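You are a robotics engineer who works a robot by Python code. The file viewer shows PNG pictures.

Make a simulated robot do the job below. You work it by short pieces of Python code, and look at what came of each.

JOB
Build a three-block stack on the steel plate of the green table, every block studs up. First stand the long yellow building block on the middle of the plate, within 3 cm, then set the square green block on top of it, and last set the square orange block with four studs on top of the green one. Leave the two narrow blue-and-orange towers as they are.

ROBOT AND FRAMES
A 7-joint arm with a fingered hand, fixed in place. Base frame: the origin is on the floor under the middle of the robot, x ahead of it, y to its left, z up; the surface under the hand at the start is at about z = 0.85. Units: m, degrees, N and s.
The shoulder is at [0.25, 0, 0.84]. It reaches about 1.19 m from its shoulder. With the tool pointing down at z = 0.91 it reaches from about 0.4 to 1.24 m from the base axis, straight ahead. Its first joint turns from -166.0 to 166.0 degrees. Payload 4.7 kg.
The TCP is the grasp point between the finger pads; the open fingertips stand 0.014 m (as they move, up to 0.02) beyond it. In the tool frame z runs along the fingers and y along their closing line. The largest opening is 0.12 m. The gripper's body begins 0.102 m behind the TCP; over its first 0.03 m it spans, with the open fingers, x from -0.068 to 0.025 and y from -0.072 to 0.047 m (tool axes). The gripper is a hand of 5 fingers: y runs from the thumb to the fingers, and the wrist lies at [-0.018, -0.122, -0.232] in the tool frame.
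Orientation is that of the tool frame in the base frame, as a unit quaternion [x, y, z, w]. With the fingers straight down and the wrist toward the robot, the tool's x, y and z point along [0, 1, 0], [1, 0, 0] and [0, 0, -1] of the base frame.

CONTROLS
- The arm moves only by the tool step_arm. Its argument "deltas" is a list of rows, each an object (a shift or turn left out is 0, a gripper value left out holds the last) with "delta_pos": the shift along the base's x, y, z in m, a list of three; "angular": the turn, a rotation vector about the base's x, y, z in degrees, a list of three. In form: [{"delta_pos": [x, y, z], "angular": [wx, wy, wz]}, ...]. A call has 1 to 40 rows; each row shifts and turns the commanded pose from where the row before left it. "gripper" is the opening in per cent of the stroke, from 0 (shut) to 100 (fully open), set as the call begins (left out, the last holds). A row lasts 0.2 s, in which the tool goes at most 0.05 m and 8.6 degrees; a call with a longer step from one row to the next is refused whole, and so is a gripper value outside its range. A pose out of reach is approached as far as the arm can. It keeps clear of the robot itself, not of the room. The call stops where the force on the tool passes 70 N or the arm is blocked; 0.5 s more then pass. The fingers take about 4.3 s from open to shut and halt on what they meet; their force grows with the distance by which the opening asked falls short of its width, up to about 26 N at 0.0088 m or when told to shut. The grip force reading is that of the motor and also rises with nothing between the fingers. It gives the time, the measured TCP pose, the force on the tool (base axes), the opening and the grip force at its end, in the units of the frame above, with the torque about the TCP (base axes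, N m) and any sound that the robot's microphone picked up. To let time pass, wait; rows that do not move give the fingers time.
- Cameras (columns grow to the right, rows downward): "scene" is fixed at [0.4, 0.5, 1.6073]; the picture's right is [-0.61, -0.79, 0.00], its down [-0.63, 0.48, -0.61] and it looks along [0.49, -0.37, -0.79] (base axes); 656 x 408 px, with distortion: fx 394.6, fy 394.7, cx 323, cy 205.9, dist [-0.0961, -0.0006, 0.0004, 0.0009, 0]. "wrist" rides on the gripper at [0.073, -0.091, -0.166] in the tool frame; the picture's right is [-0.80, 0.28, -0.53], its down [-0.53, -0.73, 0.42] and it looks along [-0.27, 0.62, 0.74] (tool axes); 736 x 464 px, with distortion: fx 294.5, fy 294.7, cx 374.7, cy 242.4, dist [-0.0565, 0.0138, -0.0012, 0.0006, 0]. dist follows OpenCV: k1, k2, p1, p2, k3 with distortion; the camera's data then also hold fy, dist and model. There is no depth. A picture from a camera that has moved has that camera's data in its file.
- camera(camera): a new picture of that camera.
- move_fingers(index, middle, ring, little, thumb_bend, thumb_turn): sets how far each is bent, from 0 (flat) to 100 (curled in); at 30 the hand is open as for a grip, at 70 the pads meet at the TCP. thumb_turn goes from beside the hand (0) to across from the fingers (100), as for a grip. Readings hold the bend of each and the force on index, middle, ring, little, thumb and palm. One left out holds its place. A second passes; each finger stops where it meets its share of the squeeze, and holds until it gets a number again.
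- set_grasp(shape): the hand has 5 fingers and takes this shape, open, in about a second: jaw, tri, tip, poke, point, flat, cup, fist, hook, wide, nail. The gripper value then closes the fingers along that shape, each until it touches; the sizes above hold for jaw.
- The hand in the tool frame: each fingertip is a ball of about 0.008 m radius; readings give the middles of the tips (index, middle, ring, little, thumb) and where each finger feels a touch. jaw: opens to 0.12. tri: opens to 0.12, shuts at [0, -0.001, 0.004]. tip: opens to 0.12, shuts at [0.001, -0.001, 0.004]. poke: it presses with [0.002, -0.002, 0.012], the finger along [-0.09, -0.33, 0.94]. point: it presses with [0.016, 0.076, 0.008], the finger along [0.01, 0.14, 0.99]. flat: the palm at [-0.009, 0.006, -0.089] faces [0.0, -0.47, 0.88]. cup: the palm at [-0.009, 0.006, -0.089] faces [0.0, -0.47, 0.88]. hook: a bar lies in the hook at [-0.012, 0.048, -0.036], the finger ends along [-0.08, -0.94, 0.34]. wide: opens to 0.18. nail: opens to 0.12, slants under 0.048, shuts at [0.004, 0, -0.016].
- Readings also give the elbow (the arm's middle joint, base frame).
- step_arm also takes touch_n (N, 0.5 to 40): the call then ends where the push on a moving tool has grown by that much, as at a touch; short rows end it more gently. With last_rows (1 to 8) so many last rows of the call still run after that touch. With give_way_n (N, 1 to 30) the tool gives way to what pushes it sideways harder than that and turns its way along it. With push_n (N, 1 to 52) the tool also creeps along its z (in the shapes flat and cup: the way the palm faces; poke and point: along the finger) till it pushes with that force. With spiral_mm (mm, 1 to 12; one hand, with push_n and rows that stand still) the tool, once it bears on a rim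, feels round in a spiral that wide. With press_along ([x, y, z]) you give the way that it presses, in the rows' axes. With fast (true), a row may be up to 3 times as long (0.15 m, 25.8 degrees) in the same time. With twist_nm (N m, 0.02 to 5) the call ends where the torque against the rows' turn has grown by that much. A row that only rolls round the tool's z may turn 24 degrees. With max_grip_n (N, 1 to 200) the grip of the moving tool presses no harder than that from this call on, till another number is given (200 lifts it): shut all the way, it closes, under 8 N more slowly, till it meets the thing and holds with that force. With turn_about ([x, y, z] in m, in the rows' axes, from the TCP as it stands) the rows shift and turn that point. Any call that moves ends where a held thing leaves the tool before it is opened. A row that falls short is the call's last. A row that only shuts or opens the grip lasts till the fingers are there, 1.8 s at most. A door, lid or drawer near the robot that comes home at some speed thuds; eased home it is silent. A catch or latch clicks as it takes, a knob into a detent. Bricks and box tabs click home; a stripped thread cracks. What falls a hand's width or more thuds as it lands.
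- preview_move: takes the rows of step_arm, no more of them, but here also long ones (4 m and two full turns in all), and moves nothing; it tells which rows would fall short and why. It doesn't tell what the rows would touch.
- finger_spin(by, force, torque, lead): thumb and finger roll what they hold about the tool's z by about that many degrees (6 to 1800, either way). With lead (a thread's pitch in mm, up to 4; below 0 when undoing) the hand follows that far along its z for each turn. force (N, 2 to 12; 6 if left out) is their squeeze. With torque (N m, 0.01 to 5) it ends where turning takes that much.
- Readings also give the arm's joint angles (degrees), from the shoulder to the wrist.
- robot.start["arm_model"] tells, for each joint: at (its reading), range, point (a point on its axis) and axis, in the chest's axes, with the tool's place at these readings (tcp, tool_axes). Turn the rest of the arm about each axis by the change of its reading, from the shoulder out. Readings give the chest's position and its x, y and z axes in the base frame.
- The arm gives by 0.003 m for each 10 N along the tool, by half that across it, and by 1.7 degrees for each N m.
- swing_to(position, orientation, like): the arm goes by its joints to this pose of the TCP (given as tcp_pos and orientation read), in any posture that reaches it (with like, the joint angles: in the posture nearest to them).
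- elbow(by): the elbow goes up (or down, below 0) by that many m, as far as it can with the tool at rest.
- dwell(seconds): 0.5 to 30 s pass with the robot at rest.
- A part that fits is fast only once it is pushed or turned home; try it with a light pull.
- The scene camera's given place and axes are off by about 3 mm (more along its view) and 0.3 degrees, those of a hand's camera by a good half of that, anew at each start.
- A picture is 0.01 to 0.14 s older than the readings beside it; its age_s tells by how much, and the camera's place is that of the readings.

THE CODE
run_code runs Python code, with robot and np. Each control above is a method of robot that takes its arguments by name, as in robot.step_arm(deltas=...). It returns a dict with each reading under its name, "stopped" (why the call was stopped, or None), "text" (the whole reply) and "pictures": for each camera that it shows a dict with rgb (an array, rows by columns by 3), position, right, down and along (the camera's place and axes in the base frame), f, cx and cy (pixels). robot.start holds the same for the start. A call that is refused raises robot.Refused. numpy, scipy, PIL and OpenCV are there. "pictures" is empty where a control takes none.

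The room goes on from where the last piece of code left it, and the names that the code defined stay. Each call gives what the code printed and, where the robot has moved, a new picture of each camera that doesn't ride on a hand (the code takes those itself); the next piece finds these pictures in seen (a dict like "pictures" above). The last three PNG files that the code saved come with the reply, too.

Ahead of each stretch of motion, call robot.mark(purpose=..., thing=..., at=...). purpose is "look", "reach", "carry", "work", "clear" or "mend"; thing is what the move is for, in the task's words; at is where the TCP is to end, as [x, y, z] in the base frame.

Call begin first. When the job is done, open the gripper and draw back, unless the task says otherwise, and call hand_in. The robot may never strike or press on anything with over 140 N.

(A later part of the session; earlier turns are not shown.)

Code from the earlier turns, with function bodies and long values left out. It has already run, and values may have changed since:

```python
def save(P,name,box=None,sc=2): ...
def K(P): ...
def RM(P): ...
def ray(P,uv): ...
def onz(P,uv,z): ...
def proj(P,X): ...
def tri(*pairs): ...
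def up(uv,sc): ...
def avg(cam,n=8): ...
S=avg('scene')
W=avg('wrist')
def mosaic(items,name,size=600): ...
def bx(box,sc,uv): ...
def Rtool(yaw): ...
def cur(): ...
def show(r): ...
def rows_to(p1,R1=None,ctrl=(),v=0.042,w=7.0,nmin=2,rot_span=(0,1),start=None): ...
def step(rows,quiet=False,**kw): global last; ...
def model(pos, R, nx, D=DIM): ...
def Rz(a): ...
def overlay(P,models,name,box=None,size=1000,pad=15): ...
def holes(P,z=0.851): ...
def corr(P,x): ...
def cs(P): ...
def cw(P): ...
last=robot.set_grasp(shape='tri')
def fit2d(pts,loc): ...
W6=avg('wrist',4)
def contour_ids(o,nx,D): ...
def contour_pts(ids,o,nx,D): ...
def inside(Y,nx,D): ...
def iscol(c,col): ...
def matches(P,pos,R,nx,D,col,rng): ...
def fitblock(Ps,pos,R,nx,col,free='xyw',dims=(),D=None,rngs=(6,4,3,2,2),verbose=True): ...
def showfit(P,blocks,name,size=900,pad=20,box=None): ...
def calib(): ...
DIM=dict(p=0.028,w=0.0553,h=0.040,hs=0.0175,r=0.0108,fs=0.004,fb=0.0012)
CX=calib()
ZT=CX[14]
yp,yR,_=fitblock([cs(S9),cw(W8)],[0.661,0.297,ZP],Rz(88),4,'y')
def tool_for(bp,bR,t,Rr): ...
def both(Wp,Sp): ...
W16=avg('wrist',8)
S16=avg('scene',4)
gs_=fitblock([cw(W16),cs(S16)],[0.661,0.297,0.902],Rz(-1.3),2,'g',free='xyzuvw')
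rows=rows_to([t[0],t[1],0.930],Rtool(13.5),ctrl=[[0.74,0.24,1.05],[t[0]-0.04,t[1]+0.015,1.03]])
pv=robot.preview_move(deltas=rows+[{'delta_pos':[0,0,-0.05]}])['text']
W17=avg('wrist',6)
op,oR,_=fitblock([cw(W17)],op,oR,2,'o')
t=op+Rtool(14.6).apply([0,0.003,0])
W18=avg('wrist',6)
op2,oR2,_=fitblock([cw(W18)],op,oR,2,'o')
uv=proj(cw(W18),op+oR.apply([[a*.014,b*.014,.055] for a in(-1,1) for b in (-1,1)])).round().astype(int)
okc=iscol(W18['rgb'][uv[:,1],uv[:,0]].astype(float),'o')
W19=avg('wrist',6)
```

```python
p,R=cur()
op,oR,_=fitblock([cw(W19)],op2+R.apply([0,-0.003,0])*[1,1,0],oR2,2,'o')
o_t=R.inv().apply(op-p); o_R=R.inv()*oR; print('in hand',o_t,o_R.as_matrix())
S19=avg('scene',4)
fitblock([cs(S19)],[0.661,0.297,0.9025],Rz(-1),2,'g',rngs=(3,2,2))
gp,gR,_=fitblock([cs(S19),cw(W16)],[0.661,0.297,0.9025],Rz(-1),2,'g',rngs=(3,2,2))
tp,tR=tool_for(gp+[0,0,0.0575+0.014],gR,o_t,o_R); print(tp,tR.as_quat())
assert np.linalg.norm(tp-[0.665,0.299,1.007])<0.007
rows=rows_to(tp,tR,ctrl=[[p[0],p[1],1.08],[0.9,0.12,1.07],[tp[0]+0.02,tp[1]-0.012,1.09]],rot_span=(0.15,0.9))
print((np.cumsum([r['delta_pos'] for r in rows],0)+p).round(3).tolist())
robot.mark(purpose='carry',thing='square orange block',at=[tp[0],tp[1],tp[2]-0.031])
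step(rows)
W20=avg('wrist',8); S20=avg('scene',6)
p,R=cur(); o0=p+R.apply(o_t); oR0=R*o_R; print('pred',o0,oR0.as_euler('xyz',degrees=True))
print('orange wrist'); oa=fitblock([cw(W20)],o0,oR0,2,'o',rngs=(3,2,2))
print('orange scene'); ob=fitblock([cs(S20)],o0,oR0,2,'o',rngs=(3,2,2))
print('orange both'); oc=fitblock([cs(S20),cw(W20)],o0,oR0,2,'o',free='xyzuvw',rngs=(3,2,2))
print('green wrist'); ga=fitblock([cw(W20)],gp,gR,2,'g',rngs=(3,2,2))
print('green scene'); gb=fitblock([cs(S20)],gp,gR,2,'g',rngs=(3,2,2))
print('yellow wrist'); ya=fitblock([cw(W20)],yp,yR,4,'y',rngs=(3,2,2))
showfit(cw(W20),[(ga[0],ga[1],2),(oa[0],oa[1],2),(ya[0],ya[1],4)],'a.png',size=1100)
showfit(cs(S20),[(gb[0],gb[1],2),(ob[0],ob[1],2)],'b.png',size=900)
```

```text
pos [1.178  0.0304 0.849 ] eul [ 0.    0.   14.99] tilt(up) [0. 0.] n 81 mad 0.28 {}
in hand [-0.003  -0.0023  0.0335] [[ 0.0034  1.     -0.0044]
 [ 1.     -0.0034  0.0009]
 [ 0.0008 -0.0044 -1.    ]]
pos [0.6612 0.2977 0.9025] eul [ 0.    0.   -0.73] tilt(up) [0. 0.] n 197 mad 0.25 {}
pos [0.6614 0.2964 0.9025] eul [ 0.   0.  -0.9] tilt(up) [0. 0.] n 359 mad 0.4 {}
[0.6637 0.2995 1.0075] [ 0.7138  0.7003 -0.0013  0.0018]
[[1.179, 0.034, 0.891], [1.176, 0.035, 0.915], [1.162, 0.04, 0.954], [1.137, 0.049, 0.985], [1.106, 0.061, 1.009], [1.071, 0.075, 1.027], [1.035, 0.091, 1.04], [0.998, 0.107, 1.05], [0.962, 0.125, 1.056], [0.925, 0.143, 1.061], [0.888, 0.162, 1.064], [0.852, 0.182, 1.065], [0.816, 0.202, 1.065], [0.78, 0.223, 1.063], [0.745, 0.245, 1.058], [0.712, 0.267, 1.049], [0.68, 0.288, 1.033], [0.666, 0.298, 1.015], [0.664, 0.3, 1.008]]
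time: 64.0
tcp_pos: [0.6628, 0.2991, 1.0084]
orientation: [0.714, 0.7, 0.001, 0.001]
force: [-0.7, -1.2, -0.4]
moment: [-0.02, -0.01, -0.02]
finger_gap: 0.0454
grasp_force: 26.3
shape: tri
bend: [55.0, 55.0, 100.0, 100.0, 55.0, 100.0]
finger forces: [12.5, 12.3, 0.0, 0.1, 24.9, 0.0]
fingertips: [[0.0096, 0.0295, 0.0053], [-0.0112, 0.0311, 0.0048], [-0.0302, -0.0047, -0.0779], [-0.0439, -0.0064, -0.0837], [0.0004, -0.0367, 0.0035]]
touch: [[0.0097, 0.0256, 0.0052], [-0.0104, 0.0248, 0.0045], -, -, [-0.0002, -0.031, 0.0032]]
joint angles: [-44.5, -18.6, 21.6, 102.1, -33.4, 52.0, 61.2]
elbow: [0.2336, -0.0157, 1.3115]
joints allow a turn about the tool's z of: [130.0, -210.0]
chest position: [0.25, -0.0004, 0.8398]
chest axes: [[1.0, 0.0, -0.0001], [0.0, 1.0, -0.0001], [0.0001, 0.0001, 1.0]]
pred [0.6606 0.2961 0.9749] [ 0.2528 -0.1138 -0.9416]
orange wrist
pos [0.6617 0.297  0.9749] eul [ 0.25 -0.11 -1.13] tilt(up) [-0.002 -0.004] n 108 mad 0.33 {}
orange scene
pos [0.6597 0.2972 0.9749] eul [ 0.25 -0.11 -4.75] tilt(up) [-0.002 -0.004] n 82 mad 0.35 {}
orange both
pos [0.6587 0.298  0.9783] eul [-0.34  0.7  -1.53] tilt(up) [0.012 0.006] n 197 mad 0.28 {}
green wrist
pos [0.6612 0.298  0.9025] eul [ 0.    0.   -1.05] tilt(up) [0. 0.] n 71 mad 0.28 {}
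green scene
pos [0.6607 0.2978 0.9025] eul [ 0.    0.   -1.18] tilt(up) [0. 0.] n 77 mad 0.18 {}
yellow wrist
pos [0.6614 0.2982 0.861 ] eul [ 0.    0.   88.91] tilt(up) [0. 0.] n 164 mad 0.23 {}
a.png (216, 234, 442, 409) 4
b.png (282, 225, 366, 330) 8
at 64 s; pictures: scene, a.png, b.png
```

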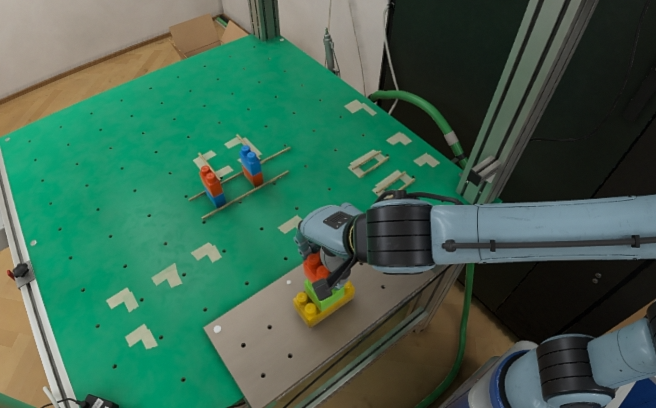

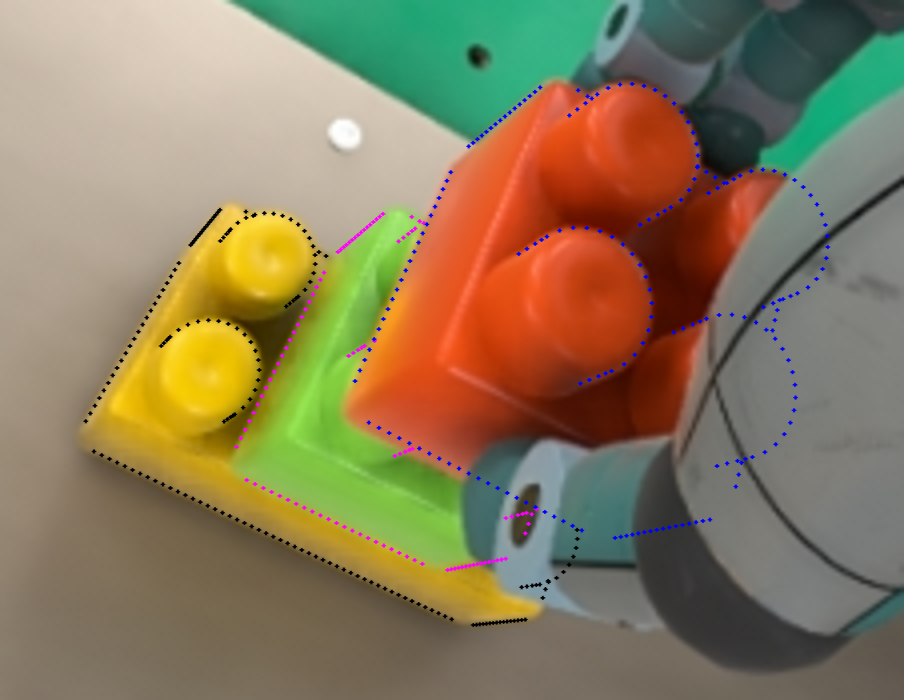

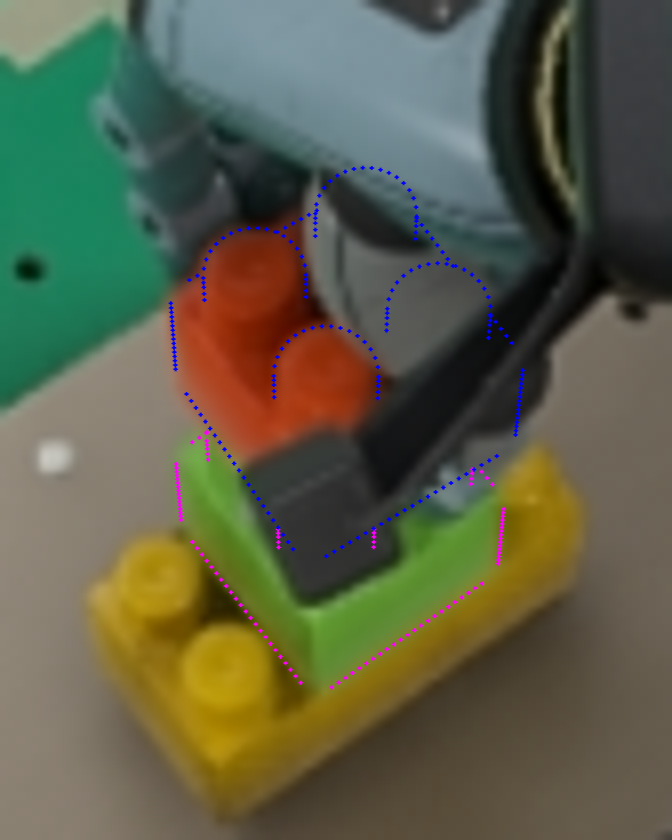

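```python
step([{'delta_pos':[0.0006,0.0002,-0.004]}]*2+[{'delta_pos':[0,0,-0.002]}]*14,touch_n=6); print(last['stopped'])
W21=avg('wrist',6); S21=avg('scene',4); save(W21,'w.png',box=(200,200,460,440),sc=4)
p,R=cur(); o0=p+R.apply(o_t); print(o0)
fitblock([cs(S21),cw(W21)],o0,R*o_R,2,'o',free='xyzuvw',rngs=(3,2,2));fitblock([cw(W21)],gp,gR,2,'g',rngs=(3,2,2));
```

```text
time: 68.0
tcp_pos: [0.6641, 0.3001, 0.9779]
orientation: [0.714, 0.7, 0.001, 0.001]
force: [0.0, 0.7, 2.0]
moment: [-0.02, -0.02, -0.04]
finger_gap: 0.0457
grasp_force: 26.1
shape: tri
bend: [56.0, 56.0, 100.0, 100.0, 55.0, 100.0]
finger forces: [13.8, 12.6, 0.0, 0.0, 26.6, 0.0]
fingertips: [[0.0098, 0.0299, 0.004], [-0.011, 0.0304, 0.0044], [-0.0302, -0.0047, -0.0779], [-0.0439, -0.0064, -0.0837], [-0.0016, -0.0366, 0.0033]]
touch: [[0.0097, 0.025, 0.0033], [-0.0107, 0.0248, 0.0043], -, -, [-0.0006, -0.0312, 0.0032]]
joint angles: [-44.3, -18.9, 23.8, 104.2, -35.1, 48.7, 63.9]
elbow: [0.2391, -0.0108, 1.3118]
joints allow a turn about the tool's z of: [130.0, -210.0]
chest position: [0.25, -0.0004, 0.8398]
chest axes: [[1.0, 0.0, -0.0001], [0.0, 1.0, 0.0], [0.0001, 0.0, 1.0]]
stopped in row 16: the force on the tool changed by as much as was asked; the commanded pose now lies on the row's line, as far along as the tool got
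stopped in row 16: the force on the tool changed by as much as was asked; the commanded pose now lies on the row's line, as far along as the tool got
[0.6619 0.2971 0.9444]
pos [0.6597 0.2958 0.9461] eul [ 0.05  0.28 -0.89] tilt(up) [ 0.005 -0.001] n 196 mad 0.25 {}
pos [0.6607 0.295  0.9025] eul [ 0.    0.   -0.62] tilt(up) [0. 0.] n 40 mad 0.12 {}
at 68 s; pictures: scene, w.png
```

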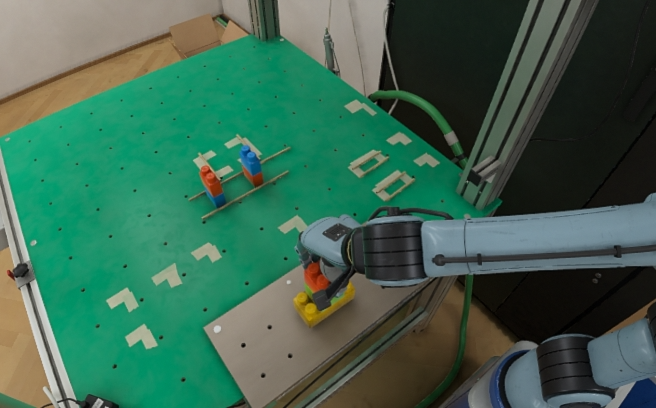

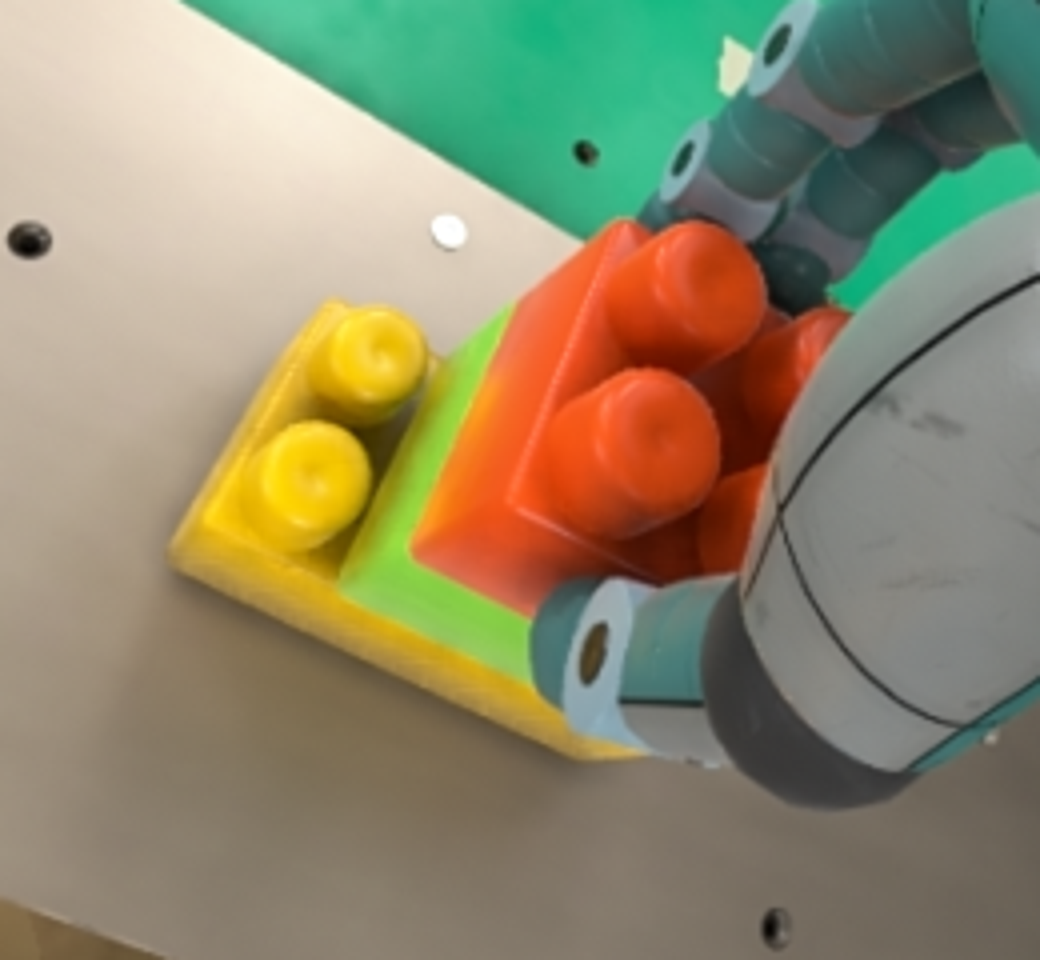

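```python
robot.mark(purpose='work',thing='square orange block',at=[0.664,0.300,0.977])
step([{}]*4,push_n=20); print(last['stopped'])
W22=avg('wrist',6); save(W22,'w.png',box=(200,200,460,440),sc=4)
```

```text
time: 69.2
tcp_pos: [0.665, 0.2997, 0.9747]
orientation: [0.714, 0.7, 0.003, 0.002]
force: [0.4, -1.1, 18.8]
mean force: [-0.05, -0.33, 12.96]
moment: [-0.03, 0.1, -0.06]
finger_gap: 0.046
grasp_force: 25.5
shape: tri
bend: [56.0, 56.0, 100.0, 100.0, 55.0, 100.0]
finger forces: [14.4, 13.7, 0.1, 0.1, 27.7, 0.0]
fingertips: [[0.0098, 0.0299, 0.004], [-0.011, 0.0304, 0.0044], [-0.0302, -0.0047, -0.0779], [-0.0439, -0.0064, -0.0837], [-0.0016, -0.0366, 0.0033]]
touch: [[0.0103, 0.0235, 0.0047], [-0.0109, 0.0247, 0.0042], -, -, [-0.0012, -0.0311, 0.0034]]
joint angles: [-44.3, -19.0, 24.0, 104.4, -35.2, 48.2, 64.2]
elbow: [0.2366, -0.0106, 1.3107]
joints allow a turn about the tool's z of: [130.0, -30.0]
chest position: [0.2497, -0.0006, 0.8399]
chest axes: [[1.0, -0.0001, 0.0003], [0.0001, 1.0, 0.0002], [-0.0003, -0.0002, 1.0]]
None
at 69 s; pictures: scene, w.png
```

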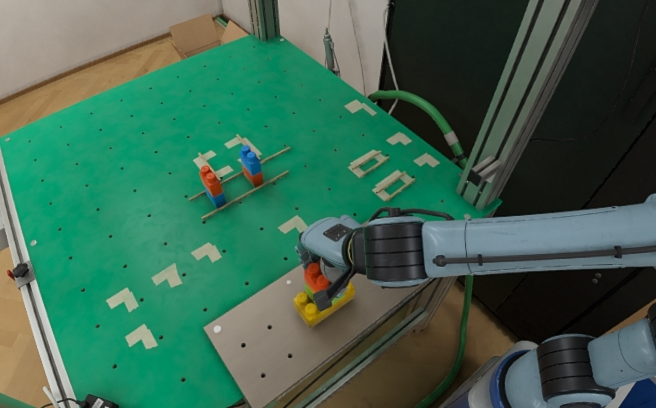

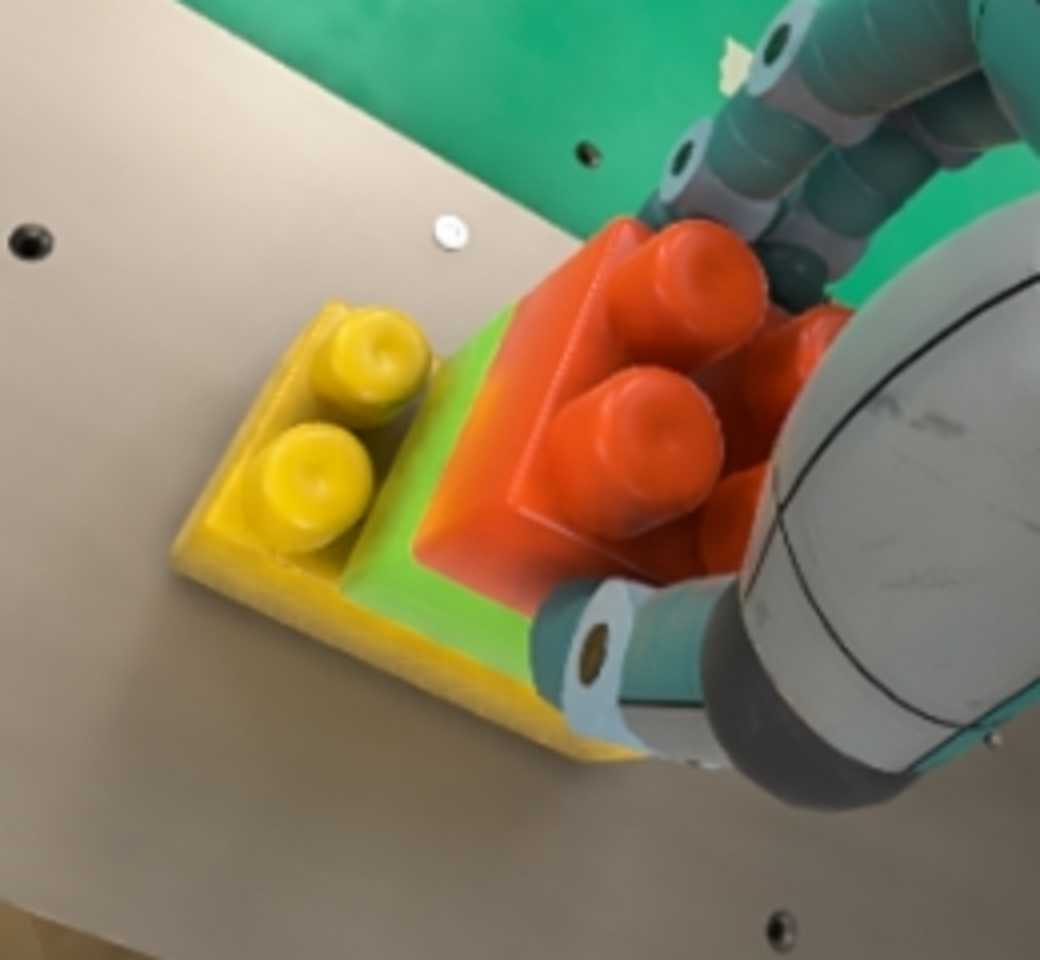

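```python
P=corr(W6,CX[6:12]+CX[18:].reshape(-1,6)[4])
def height(P,xy,uv):
    o,d=ray(P,uv); t=(xy[:2]-o[:2])@d[:2]/(d[:2]@d[:2]); return o[2]+t*d[2]
for e in [((458,850),(585,730),(735,595)),((548,908),(662,795),(815,655)),((88,538),(190,390),(320,210)),((182,610),(283,472),(420,300))]:
    b=onz(P,bx((375,20),7,e[0]),ZT); print(b,np.diff([height(P,b,bx((375,20),7,u)) for u in e]))
g6,gR6,_=fitblock([P],[0.9303,0.4807,ZT],Rz(16.9),2,'g',rngs=(3,2,2))
D2=dict(DIM,h=0.0415,hs=0.016)
overlay(P,[model(g6,gR6,2,D2)[:12]],'a.png',box=(245,0,340,95))
print('TCP rises at first touch: green',0.9361-0.883-(0.8926-0.8811),'orange',(0.9779-0.8825)-(0.9361-0.883),' under 19 N',0.9352-0.883-0.0115,(0.9747-0.8825)-(0.9352-0.883))
S22=avg('scene',6); save(S22,'b.png',box=(280,245,370,335),sc=10)
```

```text
[1.0213 0.2438 0.849 ] [0.0402 0.0411]
[1.0275 0.2163 0.849 ] [0.0376 0.0432]
[1.0244 0.3529 0.849 ] [0.0391 0.0424]
[1.0261 0.327  0.849 ] [0.0379 0.043 ]
pos [0.9333 0.4805 0.849 ] eul [ 0.    0.   16.77] tilt(up) [0. 0.] n 193 mad 0.26 {}
a.png box (245, 0, 340, 95) sc 10
TCP rises at first touch: green 0.04160000000000008 orange 0.042300000000000004  under 19 N 0.04070000000000003 0.040000000000000036
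at 69 s; pictures: a.png, b.png
```

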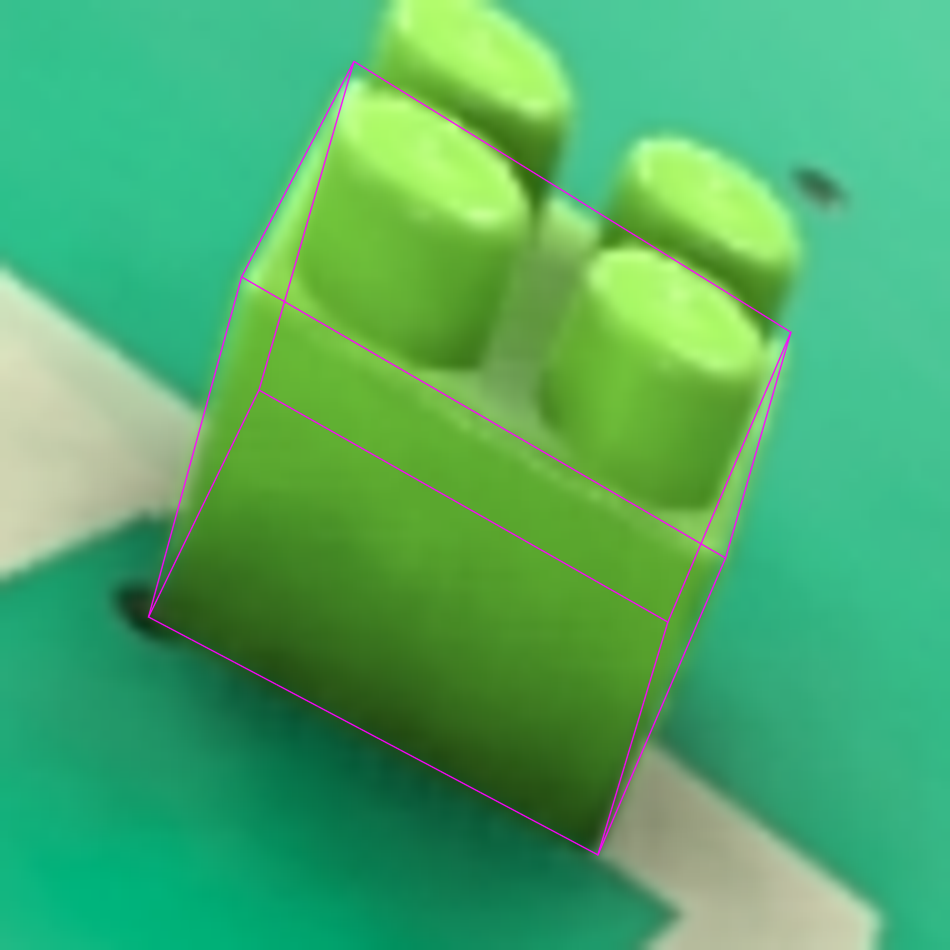

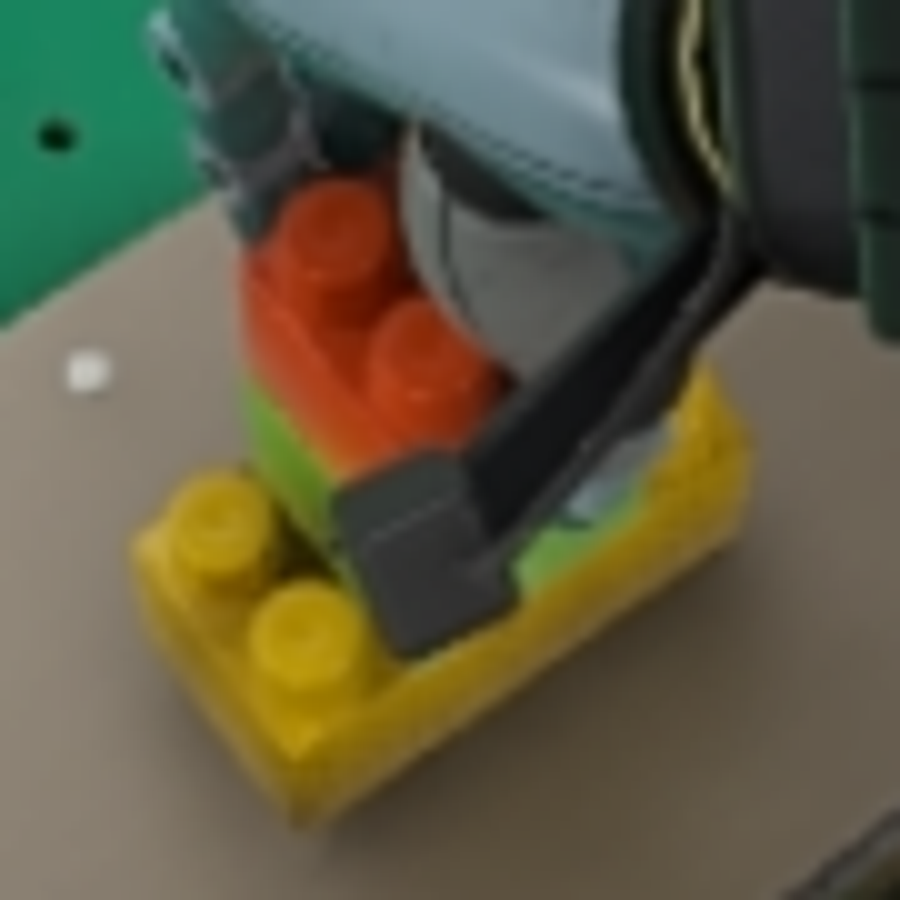

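```python
robot.mark(purpose='clear',thing='square orange block',at=[0.655,0.24,1.12])
step([{'delta_pos':[0,0,0.0045]},{'delta_pos':[0,0,0.004]}],quiet=True); print(last['tcp_pos'],last['force'])
step([{}],gripper=78,quiet=True); print(last['tcp_pos'],last['force'],last['finger_gap'],last['finger forces'])
assert max(last['finger forces'])<1
p,R=cur()
step(rows_to([0.655,0.24,1.12],ctrl=[[p[0],p[1],1.06],[p[0],p[1],1.10]],v=0.03),gripper=100)
W23=avg('wrist',6); S23=avg('scene',6); save(W23,'w.png',sc=2)
for n,z,nx,c,a in [('yellow',0.861,4,'y',89),('green',0.902,2,'g',-1),('orange',0.943,2,'o',-1)]:
    print(n); fitblock([cs(S23),cw(W23)],[0.661,0.2975,z],Rz(a),nx,c,free='xyzuvw',rngs=(3,2,2))
mosaic([(S23,(275,240,370,335)),(S,(180,130,295,245)),(S23,(180,130,295,245))],'a.png')
```

```text
[0.6646, 0.2984, 0.9755] [-0.6, 1.0, 5.9]
[0.6647, 0.2984, 0.9757] [0.1, 0.7, 0.1] 0.0916 [0.0, 0.0, 0.1, 0.0, 0.0, 0.0]
time: 75.0
tcp_pos: [0.6536, 0.241, 1.1185]
orientation: [0.714, 0.7, 0.001, 0.0]
force: [-0.2, -0.8, 0.7]
moment: [0.02, 0.0, 0.03]
finger_gap: 0.1145
grasp_force: 0.0
shape: tri
bend: [32.0, 30.0, 95.0, 96.0, 33.0, 97.0]
finger forces: [0.1, 0.0, 0.1, 0.1, 0.1, 0.0]
fingertips: [[0.0095, 0.0628, 0.0058], [-0.01, 0.0692, 0.0043], [-0.03, -0.0079, -0.0664], [-0.0436, -0.0104, -0.0739], [0.0009, -0.0693, 0.0021]]
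joint angles: [-38.8, -21.3, 15.0, 97.2, -26.1, 61.6, 46.8]
elbow: [0.1941, -0.0486, 1.3136]
joints allow a turn about the tool's z of: [90.0, -160.0]
chest position: [0.25, -0.0004, 0.8398]
chest axes: [[1.0, 0.0001, -0.0001], [-0.0001, 1.0, 0.0], [0.0001, 0.0, 1.0]]
yellow
pos [0.6617 0.2968 0.8592] eul [ 0.41  0.8  88.95] tilt(up) [0.007 0.014] n 400 mad 0.32 {}
green
pos [0.6631 0.2965 0.8941] eul [-1.1  -2.48 -1.26] tilt(up) [-0.043  0.02 ] n 129 mad 0.23 {}
orange
pos [0.6612 0.2969 0.9436] eul [ 0.3   0.27 -0.63] tilt(up) [ 0.005 -0.005] n 395 mad 0.27 {}
at 75 s; pictures: scene, w.png, a.png
```

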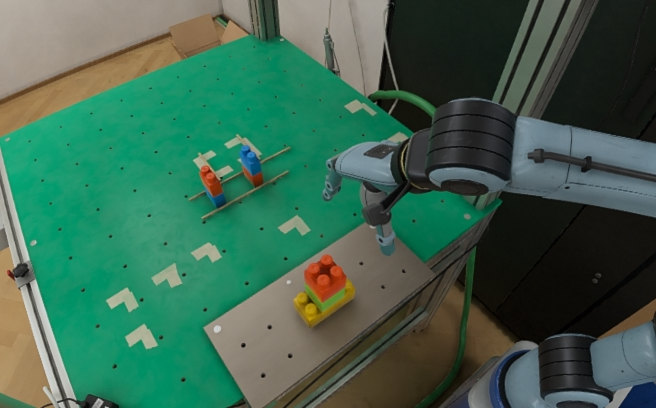

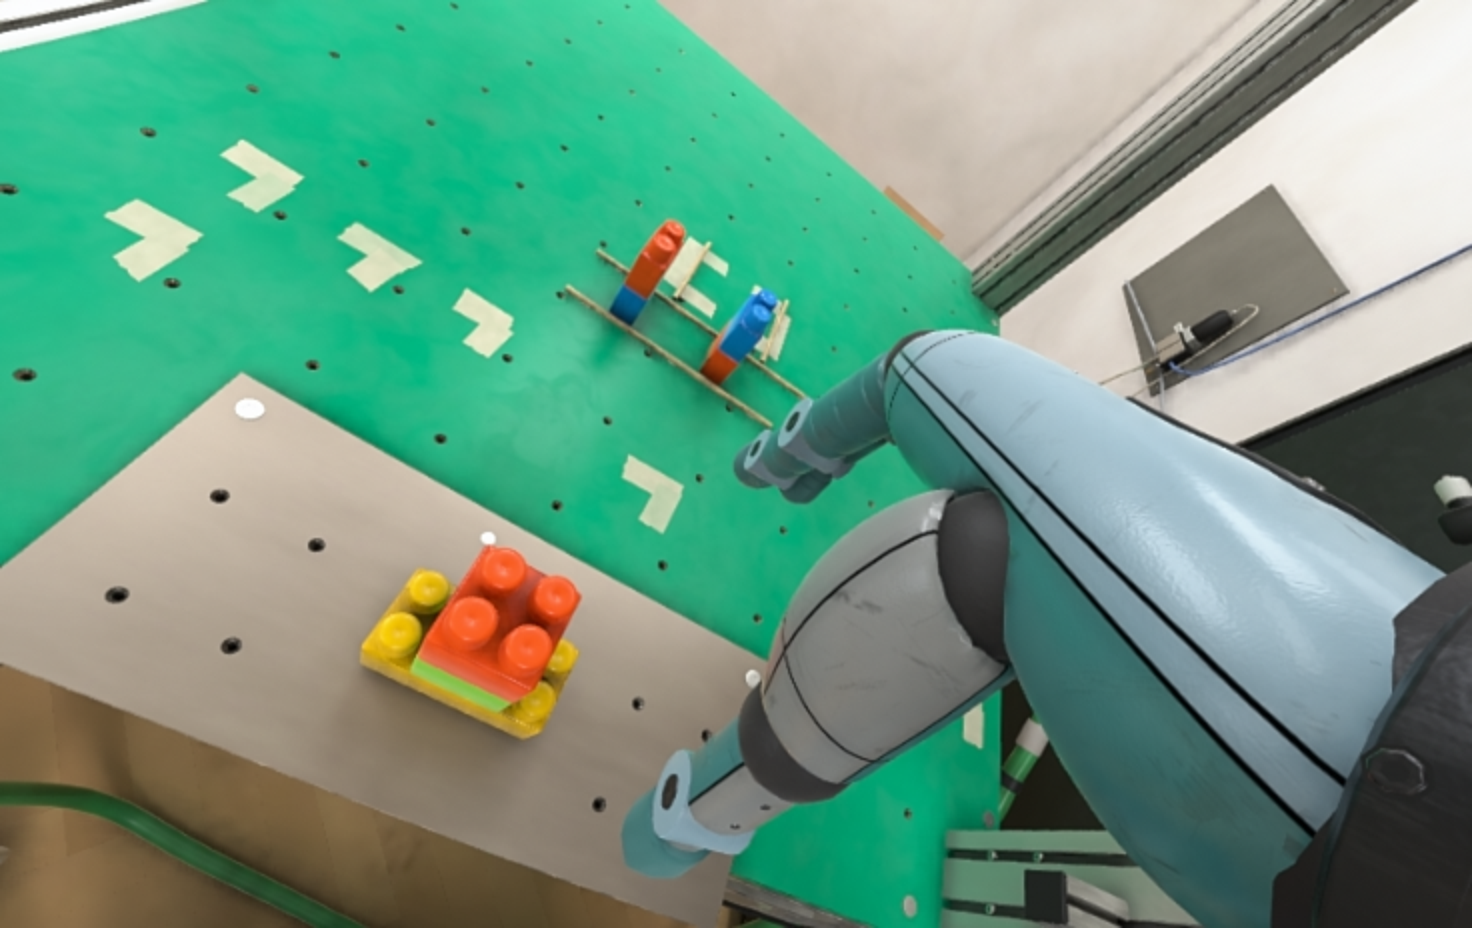

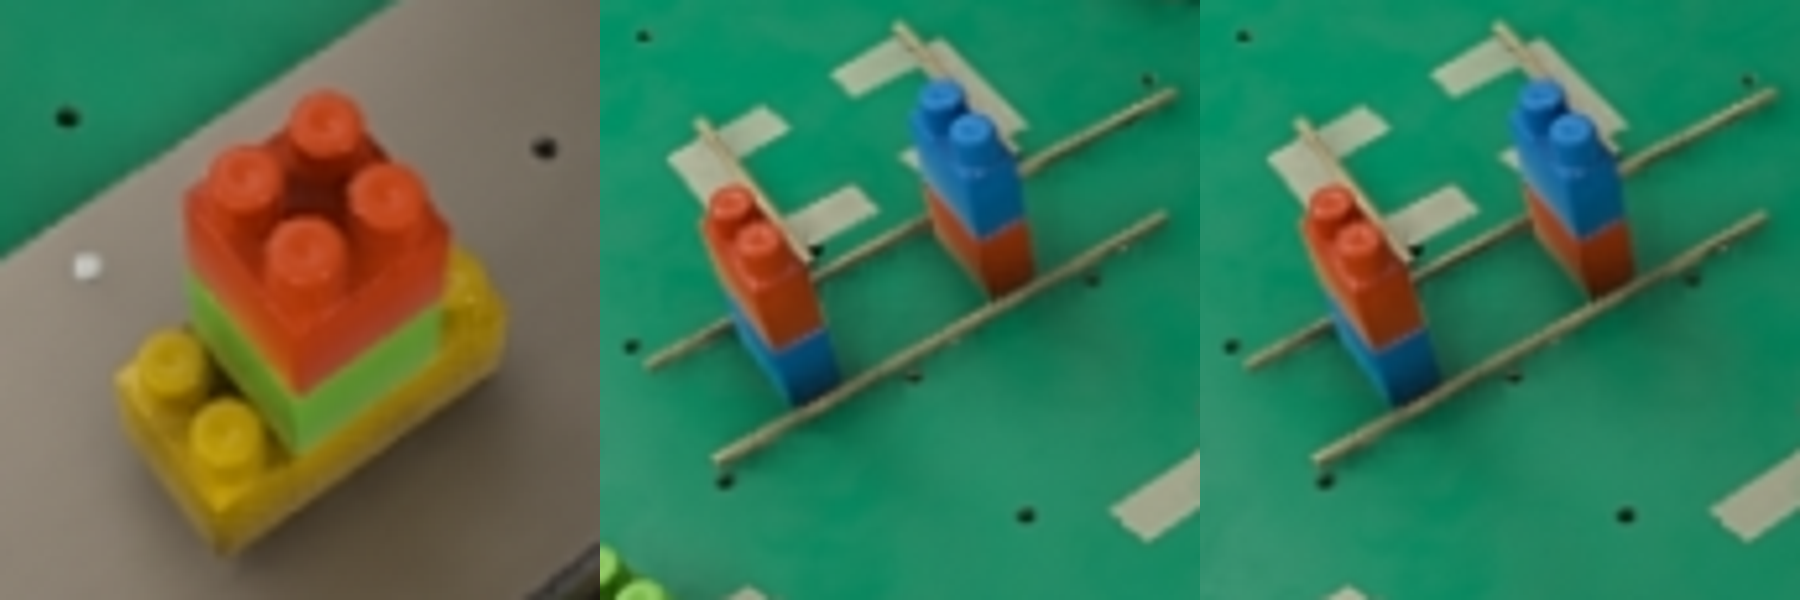

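Request:
hand_in()

```text
Handed in.
```

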